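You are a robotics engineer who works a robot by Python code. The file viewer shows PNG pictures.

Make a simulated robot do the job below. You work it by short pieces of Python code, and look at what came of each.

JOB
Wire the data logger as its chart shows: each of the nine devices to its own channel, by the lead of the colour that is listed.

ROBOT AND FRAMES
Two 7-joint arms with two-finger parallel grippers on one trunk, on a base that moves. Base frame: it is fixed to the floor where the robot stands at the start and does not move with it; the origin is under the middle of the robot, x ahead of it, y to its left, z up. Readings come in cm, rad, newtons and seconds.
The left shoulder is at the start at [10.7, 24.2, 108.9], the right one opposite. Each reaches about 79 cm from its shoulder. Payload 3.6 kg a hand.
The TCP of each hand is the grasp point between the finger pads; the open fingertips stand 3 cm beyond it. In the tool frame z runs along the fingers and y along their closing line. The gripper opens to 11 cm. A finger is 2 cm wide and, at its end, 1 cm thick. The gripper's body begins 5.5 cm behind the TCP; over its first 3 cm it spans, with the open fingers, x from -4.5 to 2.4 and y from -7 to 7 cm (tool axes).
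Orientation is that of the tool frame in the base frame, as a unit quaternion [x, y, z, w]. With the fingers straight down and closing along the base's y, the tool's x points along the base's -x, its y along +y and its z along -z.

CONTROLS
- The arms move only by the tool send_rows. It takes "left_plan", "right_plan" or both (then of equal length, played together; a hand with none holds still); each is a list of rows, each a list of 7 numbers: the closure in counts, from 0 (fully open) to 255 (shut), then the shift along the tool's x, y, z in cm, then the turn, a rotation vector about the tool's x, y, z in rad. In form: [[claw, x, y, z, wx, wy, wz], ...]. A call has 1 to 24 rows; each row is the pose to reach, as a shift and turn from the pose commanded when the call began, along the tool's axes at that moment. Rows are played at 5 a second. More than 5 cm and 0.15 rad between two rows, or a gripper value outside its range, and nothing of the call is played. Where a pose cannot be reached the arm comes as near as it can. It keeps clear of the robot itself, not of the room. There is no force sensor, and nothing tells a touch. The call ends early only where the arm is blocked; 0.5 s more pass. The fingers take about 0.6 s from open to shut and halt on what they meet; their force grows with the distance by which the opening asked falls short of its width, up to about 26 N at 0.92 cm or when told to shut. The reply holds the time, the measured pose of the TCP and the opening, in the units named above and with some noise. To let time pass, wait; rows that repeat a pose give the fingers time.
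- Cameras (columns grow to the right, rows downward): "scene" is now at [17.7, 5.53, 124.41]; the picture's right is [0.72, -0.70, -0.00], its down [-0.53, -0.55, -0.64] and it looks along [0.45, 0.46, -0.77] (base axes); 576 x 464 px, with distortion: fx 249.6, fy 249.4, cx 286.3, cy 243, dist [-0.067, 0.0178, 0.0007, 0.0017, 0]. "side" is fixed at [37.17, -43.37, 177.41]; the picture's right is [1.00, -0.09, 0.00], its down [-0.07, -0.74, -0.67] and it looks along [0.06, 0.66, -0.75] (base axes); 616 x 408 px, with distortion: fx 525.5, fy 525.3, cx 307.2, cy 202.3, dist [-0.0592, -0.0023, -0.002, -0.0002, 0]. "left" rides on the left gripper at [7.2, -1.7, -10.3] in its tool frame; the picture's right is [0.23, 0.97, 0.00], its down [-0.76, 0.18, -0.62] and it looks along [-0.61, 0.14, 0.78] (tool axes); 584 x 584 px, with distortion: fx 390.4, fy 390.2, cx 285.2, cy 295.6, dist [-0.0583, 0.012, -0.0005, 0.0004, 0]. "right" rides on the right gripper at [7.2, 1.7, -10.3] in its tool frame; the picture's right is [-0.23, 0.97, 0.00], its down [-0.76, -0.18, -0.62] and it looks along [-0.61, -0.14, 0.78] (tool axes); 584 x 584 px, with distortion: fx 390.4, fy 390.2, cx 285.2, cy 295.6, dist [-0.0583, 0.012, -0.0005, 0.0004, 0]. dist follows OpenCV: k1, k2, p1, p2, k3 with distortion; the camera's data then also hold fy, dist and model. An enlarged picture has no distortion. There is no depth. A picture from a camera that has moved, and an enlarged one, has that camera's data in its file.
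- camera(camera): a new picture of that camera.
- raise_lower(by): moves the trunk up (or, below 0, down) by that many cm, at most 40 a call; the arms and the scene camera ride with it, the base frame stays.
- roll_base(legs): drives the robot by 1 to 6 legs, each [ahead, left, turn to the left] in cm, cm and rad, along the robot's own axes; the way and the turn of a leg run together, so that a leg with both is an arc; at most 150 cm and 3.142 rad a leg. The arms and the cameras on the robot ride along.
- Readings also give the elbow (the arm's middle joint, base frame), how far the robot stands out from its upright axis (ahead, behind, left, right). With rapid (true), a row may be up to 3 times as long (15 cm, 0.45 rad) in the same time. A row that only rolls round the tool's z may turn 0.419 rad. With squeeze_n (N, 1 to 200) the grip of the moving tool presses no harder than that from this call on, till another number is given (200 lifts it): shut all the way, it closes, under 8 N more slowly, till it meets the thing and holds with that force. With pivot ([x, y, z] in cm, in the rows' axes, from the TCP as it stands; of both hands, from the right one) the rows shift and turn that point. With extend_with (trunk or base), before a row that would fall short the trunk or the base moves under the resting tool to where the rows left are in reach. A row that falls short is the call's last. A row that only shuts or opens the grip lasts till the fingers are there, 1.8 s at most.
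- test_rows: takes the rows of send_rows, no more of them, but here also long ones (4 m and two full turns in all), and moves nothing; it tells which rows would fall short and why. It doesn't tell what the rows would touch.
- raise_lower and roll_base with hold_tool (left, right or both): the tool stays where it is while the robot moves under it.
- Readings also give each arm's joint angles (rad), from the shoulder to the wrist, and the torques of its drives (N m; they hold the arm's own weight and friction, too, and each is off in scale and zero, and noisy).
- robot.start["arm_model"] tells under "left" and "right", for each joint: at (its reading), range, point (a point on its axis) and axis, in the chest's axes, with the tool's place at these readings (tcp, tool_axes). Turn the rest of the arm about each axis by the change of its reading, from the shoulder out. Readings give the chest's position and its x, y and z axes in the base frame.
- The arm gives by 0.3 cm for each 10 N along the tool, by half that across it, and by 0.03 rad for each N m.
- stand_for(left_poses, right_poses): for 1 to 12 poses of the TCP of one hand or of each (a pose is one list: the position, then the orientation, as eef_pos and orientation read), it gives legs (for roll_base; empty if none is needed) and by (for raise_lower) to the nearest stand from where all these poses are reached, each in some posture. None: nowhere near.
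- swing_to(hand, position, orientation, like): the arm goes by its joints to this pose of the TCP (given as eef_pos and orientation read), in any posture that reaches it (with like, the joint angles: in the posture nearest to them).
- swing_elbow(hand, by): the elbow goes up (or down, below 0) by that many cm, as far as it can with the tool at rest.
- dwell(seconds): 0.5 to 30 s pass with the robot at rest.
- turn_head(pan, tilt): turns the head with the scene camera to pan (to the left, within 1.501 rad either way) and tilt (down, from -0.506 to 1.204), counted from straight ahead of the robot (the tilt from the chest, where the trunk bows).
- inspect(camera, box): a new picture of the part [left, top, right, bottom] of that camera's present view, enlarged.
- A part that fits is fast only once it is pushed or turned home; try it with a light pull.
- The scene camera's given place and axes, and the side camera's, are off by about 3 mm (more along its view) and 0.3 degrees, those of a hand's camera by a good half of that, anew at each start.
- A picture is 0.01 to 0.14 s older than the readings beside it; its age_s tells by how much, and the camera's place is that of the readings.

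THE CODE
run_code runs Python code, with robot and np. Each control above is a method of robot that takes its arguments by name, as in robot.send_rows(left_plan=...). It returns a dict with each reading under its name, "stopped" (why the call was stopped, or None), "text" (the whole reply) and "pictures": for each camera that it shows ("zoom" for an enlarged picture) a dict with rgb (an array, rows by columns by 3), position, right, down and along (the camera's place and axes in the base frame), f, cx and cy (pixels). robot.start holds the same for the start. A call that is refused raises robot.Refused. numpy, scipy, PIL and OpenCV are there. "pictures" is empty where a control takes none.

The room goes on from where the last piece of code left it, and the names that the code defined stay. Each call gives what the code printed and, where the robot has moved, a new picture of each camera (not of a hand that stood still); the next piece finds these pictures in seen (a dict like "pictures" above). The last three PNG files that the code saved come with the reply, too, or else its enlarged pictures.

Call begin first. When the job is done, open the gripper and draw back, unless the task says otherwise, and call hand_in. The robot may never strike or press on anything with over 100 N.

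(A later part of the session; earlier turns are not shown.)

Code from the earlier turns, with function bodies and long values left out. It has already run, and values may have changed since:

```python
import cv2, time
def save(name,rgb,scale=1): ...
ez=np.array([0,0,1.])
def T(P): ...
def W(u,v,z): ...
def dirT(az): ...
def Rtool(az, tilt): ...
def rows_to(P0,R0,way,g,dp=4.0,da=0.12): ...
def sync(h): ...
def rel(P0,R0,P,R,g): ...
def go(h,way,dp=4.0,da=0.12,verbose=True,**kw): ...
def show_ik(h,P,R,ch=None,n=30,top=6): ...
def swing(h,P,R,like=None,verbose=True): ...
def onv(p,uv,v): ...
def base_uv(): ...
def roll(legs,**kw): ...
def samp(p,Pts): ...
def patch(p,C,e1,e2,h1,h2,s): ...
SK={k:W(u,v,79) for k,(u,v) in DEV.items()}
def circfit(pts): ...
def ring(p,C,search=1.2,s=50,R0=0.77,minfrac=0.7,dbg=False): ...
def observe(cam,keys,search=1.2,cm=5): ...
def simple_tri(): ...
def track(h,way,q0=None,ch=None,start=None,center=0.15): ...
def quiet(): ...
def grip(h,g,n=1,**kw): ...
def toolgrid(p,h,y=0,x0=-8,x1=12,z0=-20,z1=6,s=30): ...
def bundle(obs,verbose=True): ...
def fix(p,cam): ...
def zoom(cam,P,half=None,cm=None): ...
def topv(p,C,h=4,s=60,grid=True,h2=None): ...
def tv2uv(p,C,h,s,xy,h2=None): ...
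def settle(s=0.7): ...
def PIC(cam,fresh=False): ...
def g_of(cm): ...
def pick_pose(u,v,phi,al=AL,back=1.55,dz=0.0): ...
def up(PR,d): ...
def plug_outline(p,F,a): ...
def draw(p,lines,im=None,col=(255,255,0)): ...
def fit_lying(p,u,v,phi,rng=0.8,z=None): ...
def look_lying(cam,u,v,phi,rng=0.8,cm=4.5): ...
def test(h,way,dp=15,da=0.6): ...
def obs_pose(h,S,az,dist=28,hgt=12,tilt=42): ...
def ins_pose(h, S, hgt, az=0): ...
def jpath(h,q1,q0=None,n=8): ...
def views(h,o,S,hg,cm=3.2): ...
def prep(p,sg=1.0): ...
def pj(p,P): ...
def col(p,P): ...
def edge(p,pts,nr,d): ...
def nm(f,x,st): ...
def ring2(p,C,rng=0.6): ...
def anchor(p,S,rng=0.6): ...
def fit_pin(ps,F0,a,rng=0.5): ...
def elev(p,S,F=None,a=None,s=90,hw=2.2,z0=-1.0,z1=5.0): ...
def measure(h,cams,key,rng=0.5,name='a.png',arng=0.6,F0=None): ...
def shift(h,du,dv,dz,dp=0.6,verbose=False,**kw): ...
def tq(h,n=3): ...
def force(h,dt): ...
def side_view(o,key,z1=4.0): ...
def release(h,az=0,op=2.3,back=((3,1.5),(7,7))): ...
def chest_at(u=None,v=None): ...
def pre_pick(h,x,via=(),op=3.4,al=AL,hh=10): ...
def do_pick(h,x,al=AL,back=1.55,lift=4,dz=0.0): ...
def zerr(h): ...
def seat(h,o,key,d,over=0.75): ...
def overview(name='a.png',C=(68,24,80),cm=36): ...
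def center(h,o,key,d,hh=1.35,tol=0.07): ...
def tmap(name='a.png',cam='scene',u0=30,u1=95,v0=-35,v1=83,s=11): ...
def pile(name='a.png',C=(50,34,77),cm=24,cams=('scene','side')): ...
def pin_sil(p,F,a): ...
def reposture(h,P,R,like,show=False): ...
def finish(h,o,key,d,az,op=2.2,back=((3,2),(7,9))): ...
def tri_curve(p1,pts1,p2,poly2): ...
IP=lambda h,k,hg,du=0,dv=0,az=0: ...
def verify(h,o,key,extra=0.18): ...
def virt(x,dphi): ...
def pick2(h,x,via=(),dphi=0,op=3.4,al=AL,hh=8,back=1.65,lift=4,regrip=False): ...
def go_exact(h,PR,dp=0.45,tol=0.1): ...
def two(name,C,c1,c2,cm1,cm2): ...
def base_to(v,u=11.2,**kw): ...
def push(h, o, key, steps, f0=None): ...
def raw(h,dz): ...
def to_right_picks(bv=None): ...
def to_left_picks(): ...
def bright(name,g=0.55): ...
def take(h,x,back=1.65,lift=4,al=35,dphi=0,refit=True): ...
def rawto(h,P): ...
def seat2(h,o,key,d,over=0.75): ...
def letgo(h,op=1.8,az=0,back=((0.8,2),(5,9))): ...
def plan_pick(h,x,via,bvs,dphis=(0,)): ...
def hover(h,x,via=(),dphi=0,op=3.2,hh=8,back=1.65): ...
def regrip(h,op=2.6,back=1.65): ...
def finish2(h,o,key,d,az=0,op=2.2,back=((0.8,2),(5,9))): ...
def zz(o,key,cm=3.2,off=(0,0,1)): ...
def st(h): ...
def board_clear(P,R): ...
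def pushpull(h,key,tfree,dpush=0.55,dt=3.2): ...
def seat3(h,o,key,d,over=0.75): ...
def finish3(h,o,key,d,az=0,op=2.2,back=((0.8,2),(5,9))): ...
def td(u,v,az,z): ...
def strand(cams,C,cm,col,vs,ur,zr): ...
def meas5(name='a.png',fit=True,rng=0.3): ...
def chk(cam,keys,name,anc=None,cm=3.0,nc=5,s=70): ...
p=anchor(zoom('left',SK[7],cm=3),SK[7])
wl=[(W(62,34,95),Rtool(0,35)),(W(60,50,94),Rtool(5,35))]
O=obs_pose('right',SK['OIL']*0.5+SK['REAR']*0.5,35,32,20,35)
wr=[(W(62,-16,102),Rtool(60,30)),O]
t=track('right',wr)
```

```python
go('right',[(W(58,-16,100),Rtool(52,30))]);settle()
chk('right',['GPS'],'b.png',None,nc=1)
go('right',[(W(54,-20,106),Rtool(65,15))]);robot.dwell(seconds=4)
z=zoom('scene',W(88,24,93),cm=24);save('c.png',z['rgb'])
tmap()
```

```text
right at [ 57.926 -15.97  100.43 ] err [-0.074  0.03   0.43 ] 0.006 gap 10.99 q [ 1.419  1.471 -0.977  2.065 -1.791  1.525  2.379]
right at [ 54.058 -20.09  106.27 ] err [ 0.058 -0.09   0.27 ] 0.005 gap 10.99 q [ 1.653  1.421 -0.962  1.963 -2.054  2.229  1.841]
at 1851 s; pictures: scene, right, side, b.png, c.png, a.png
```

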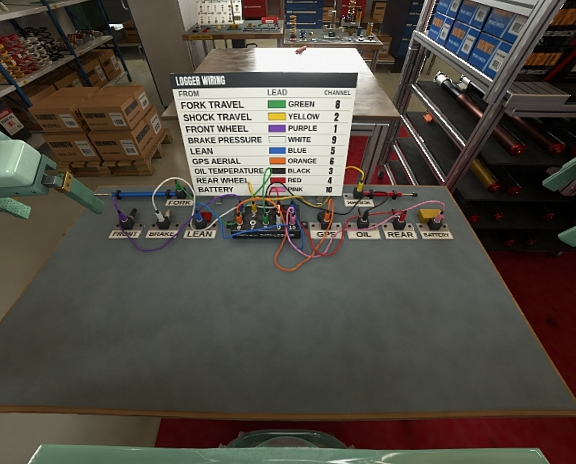

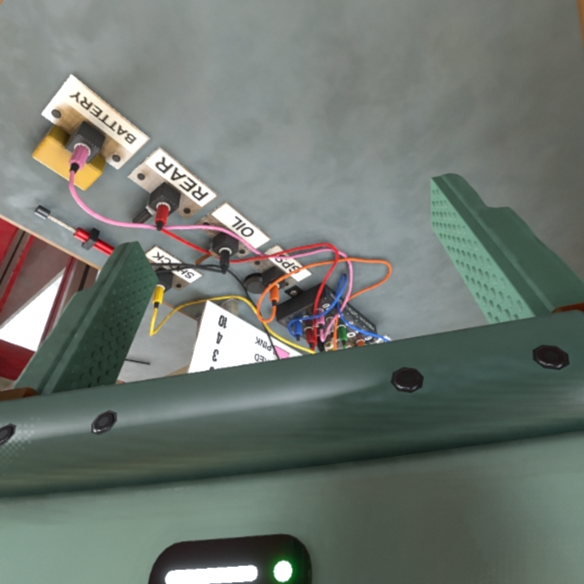

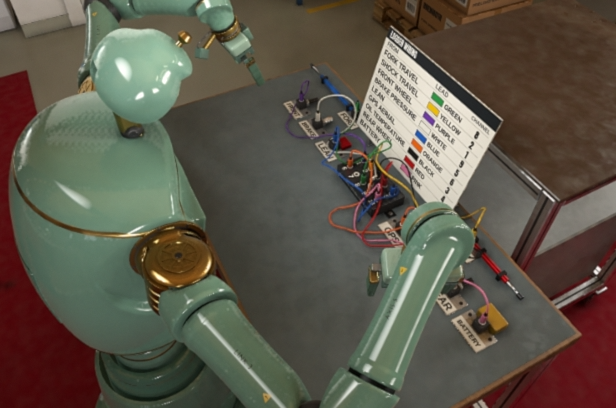

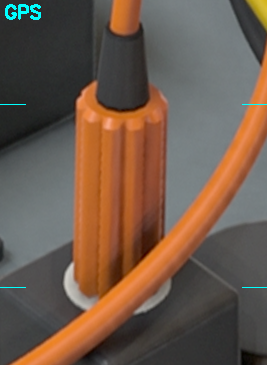

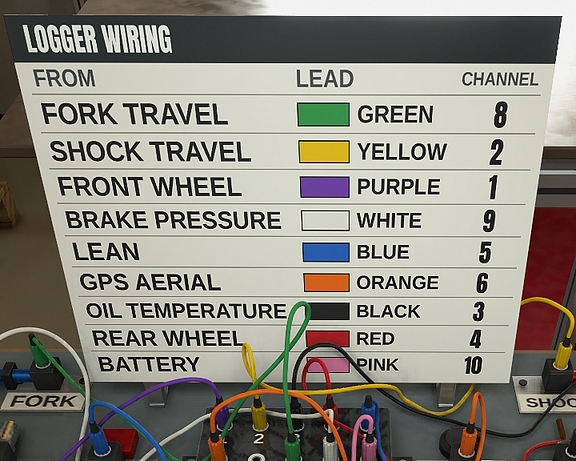

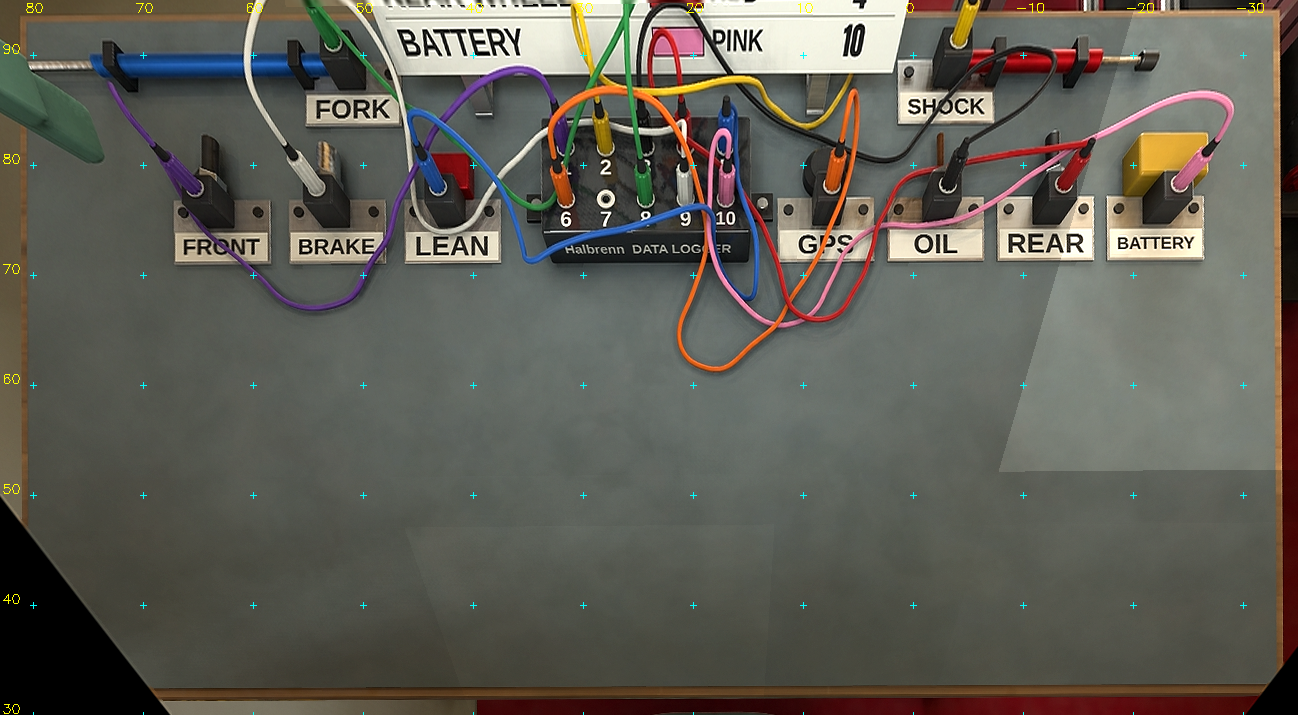

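Request:
hand_in()

```text
Handed in.
```

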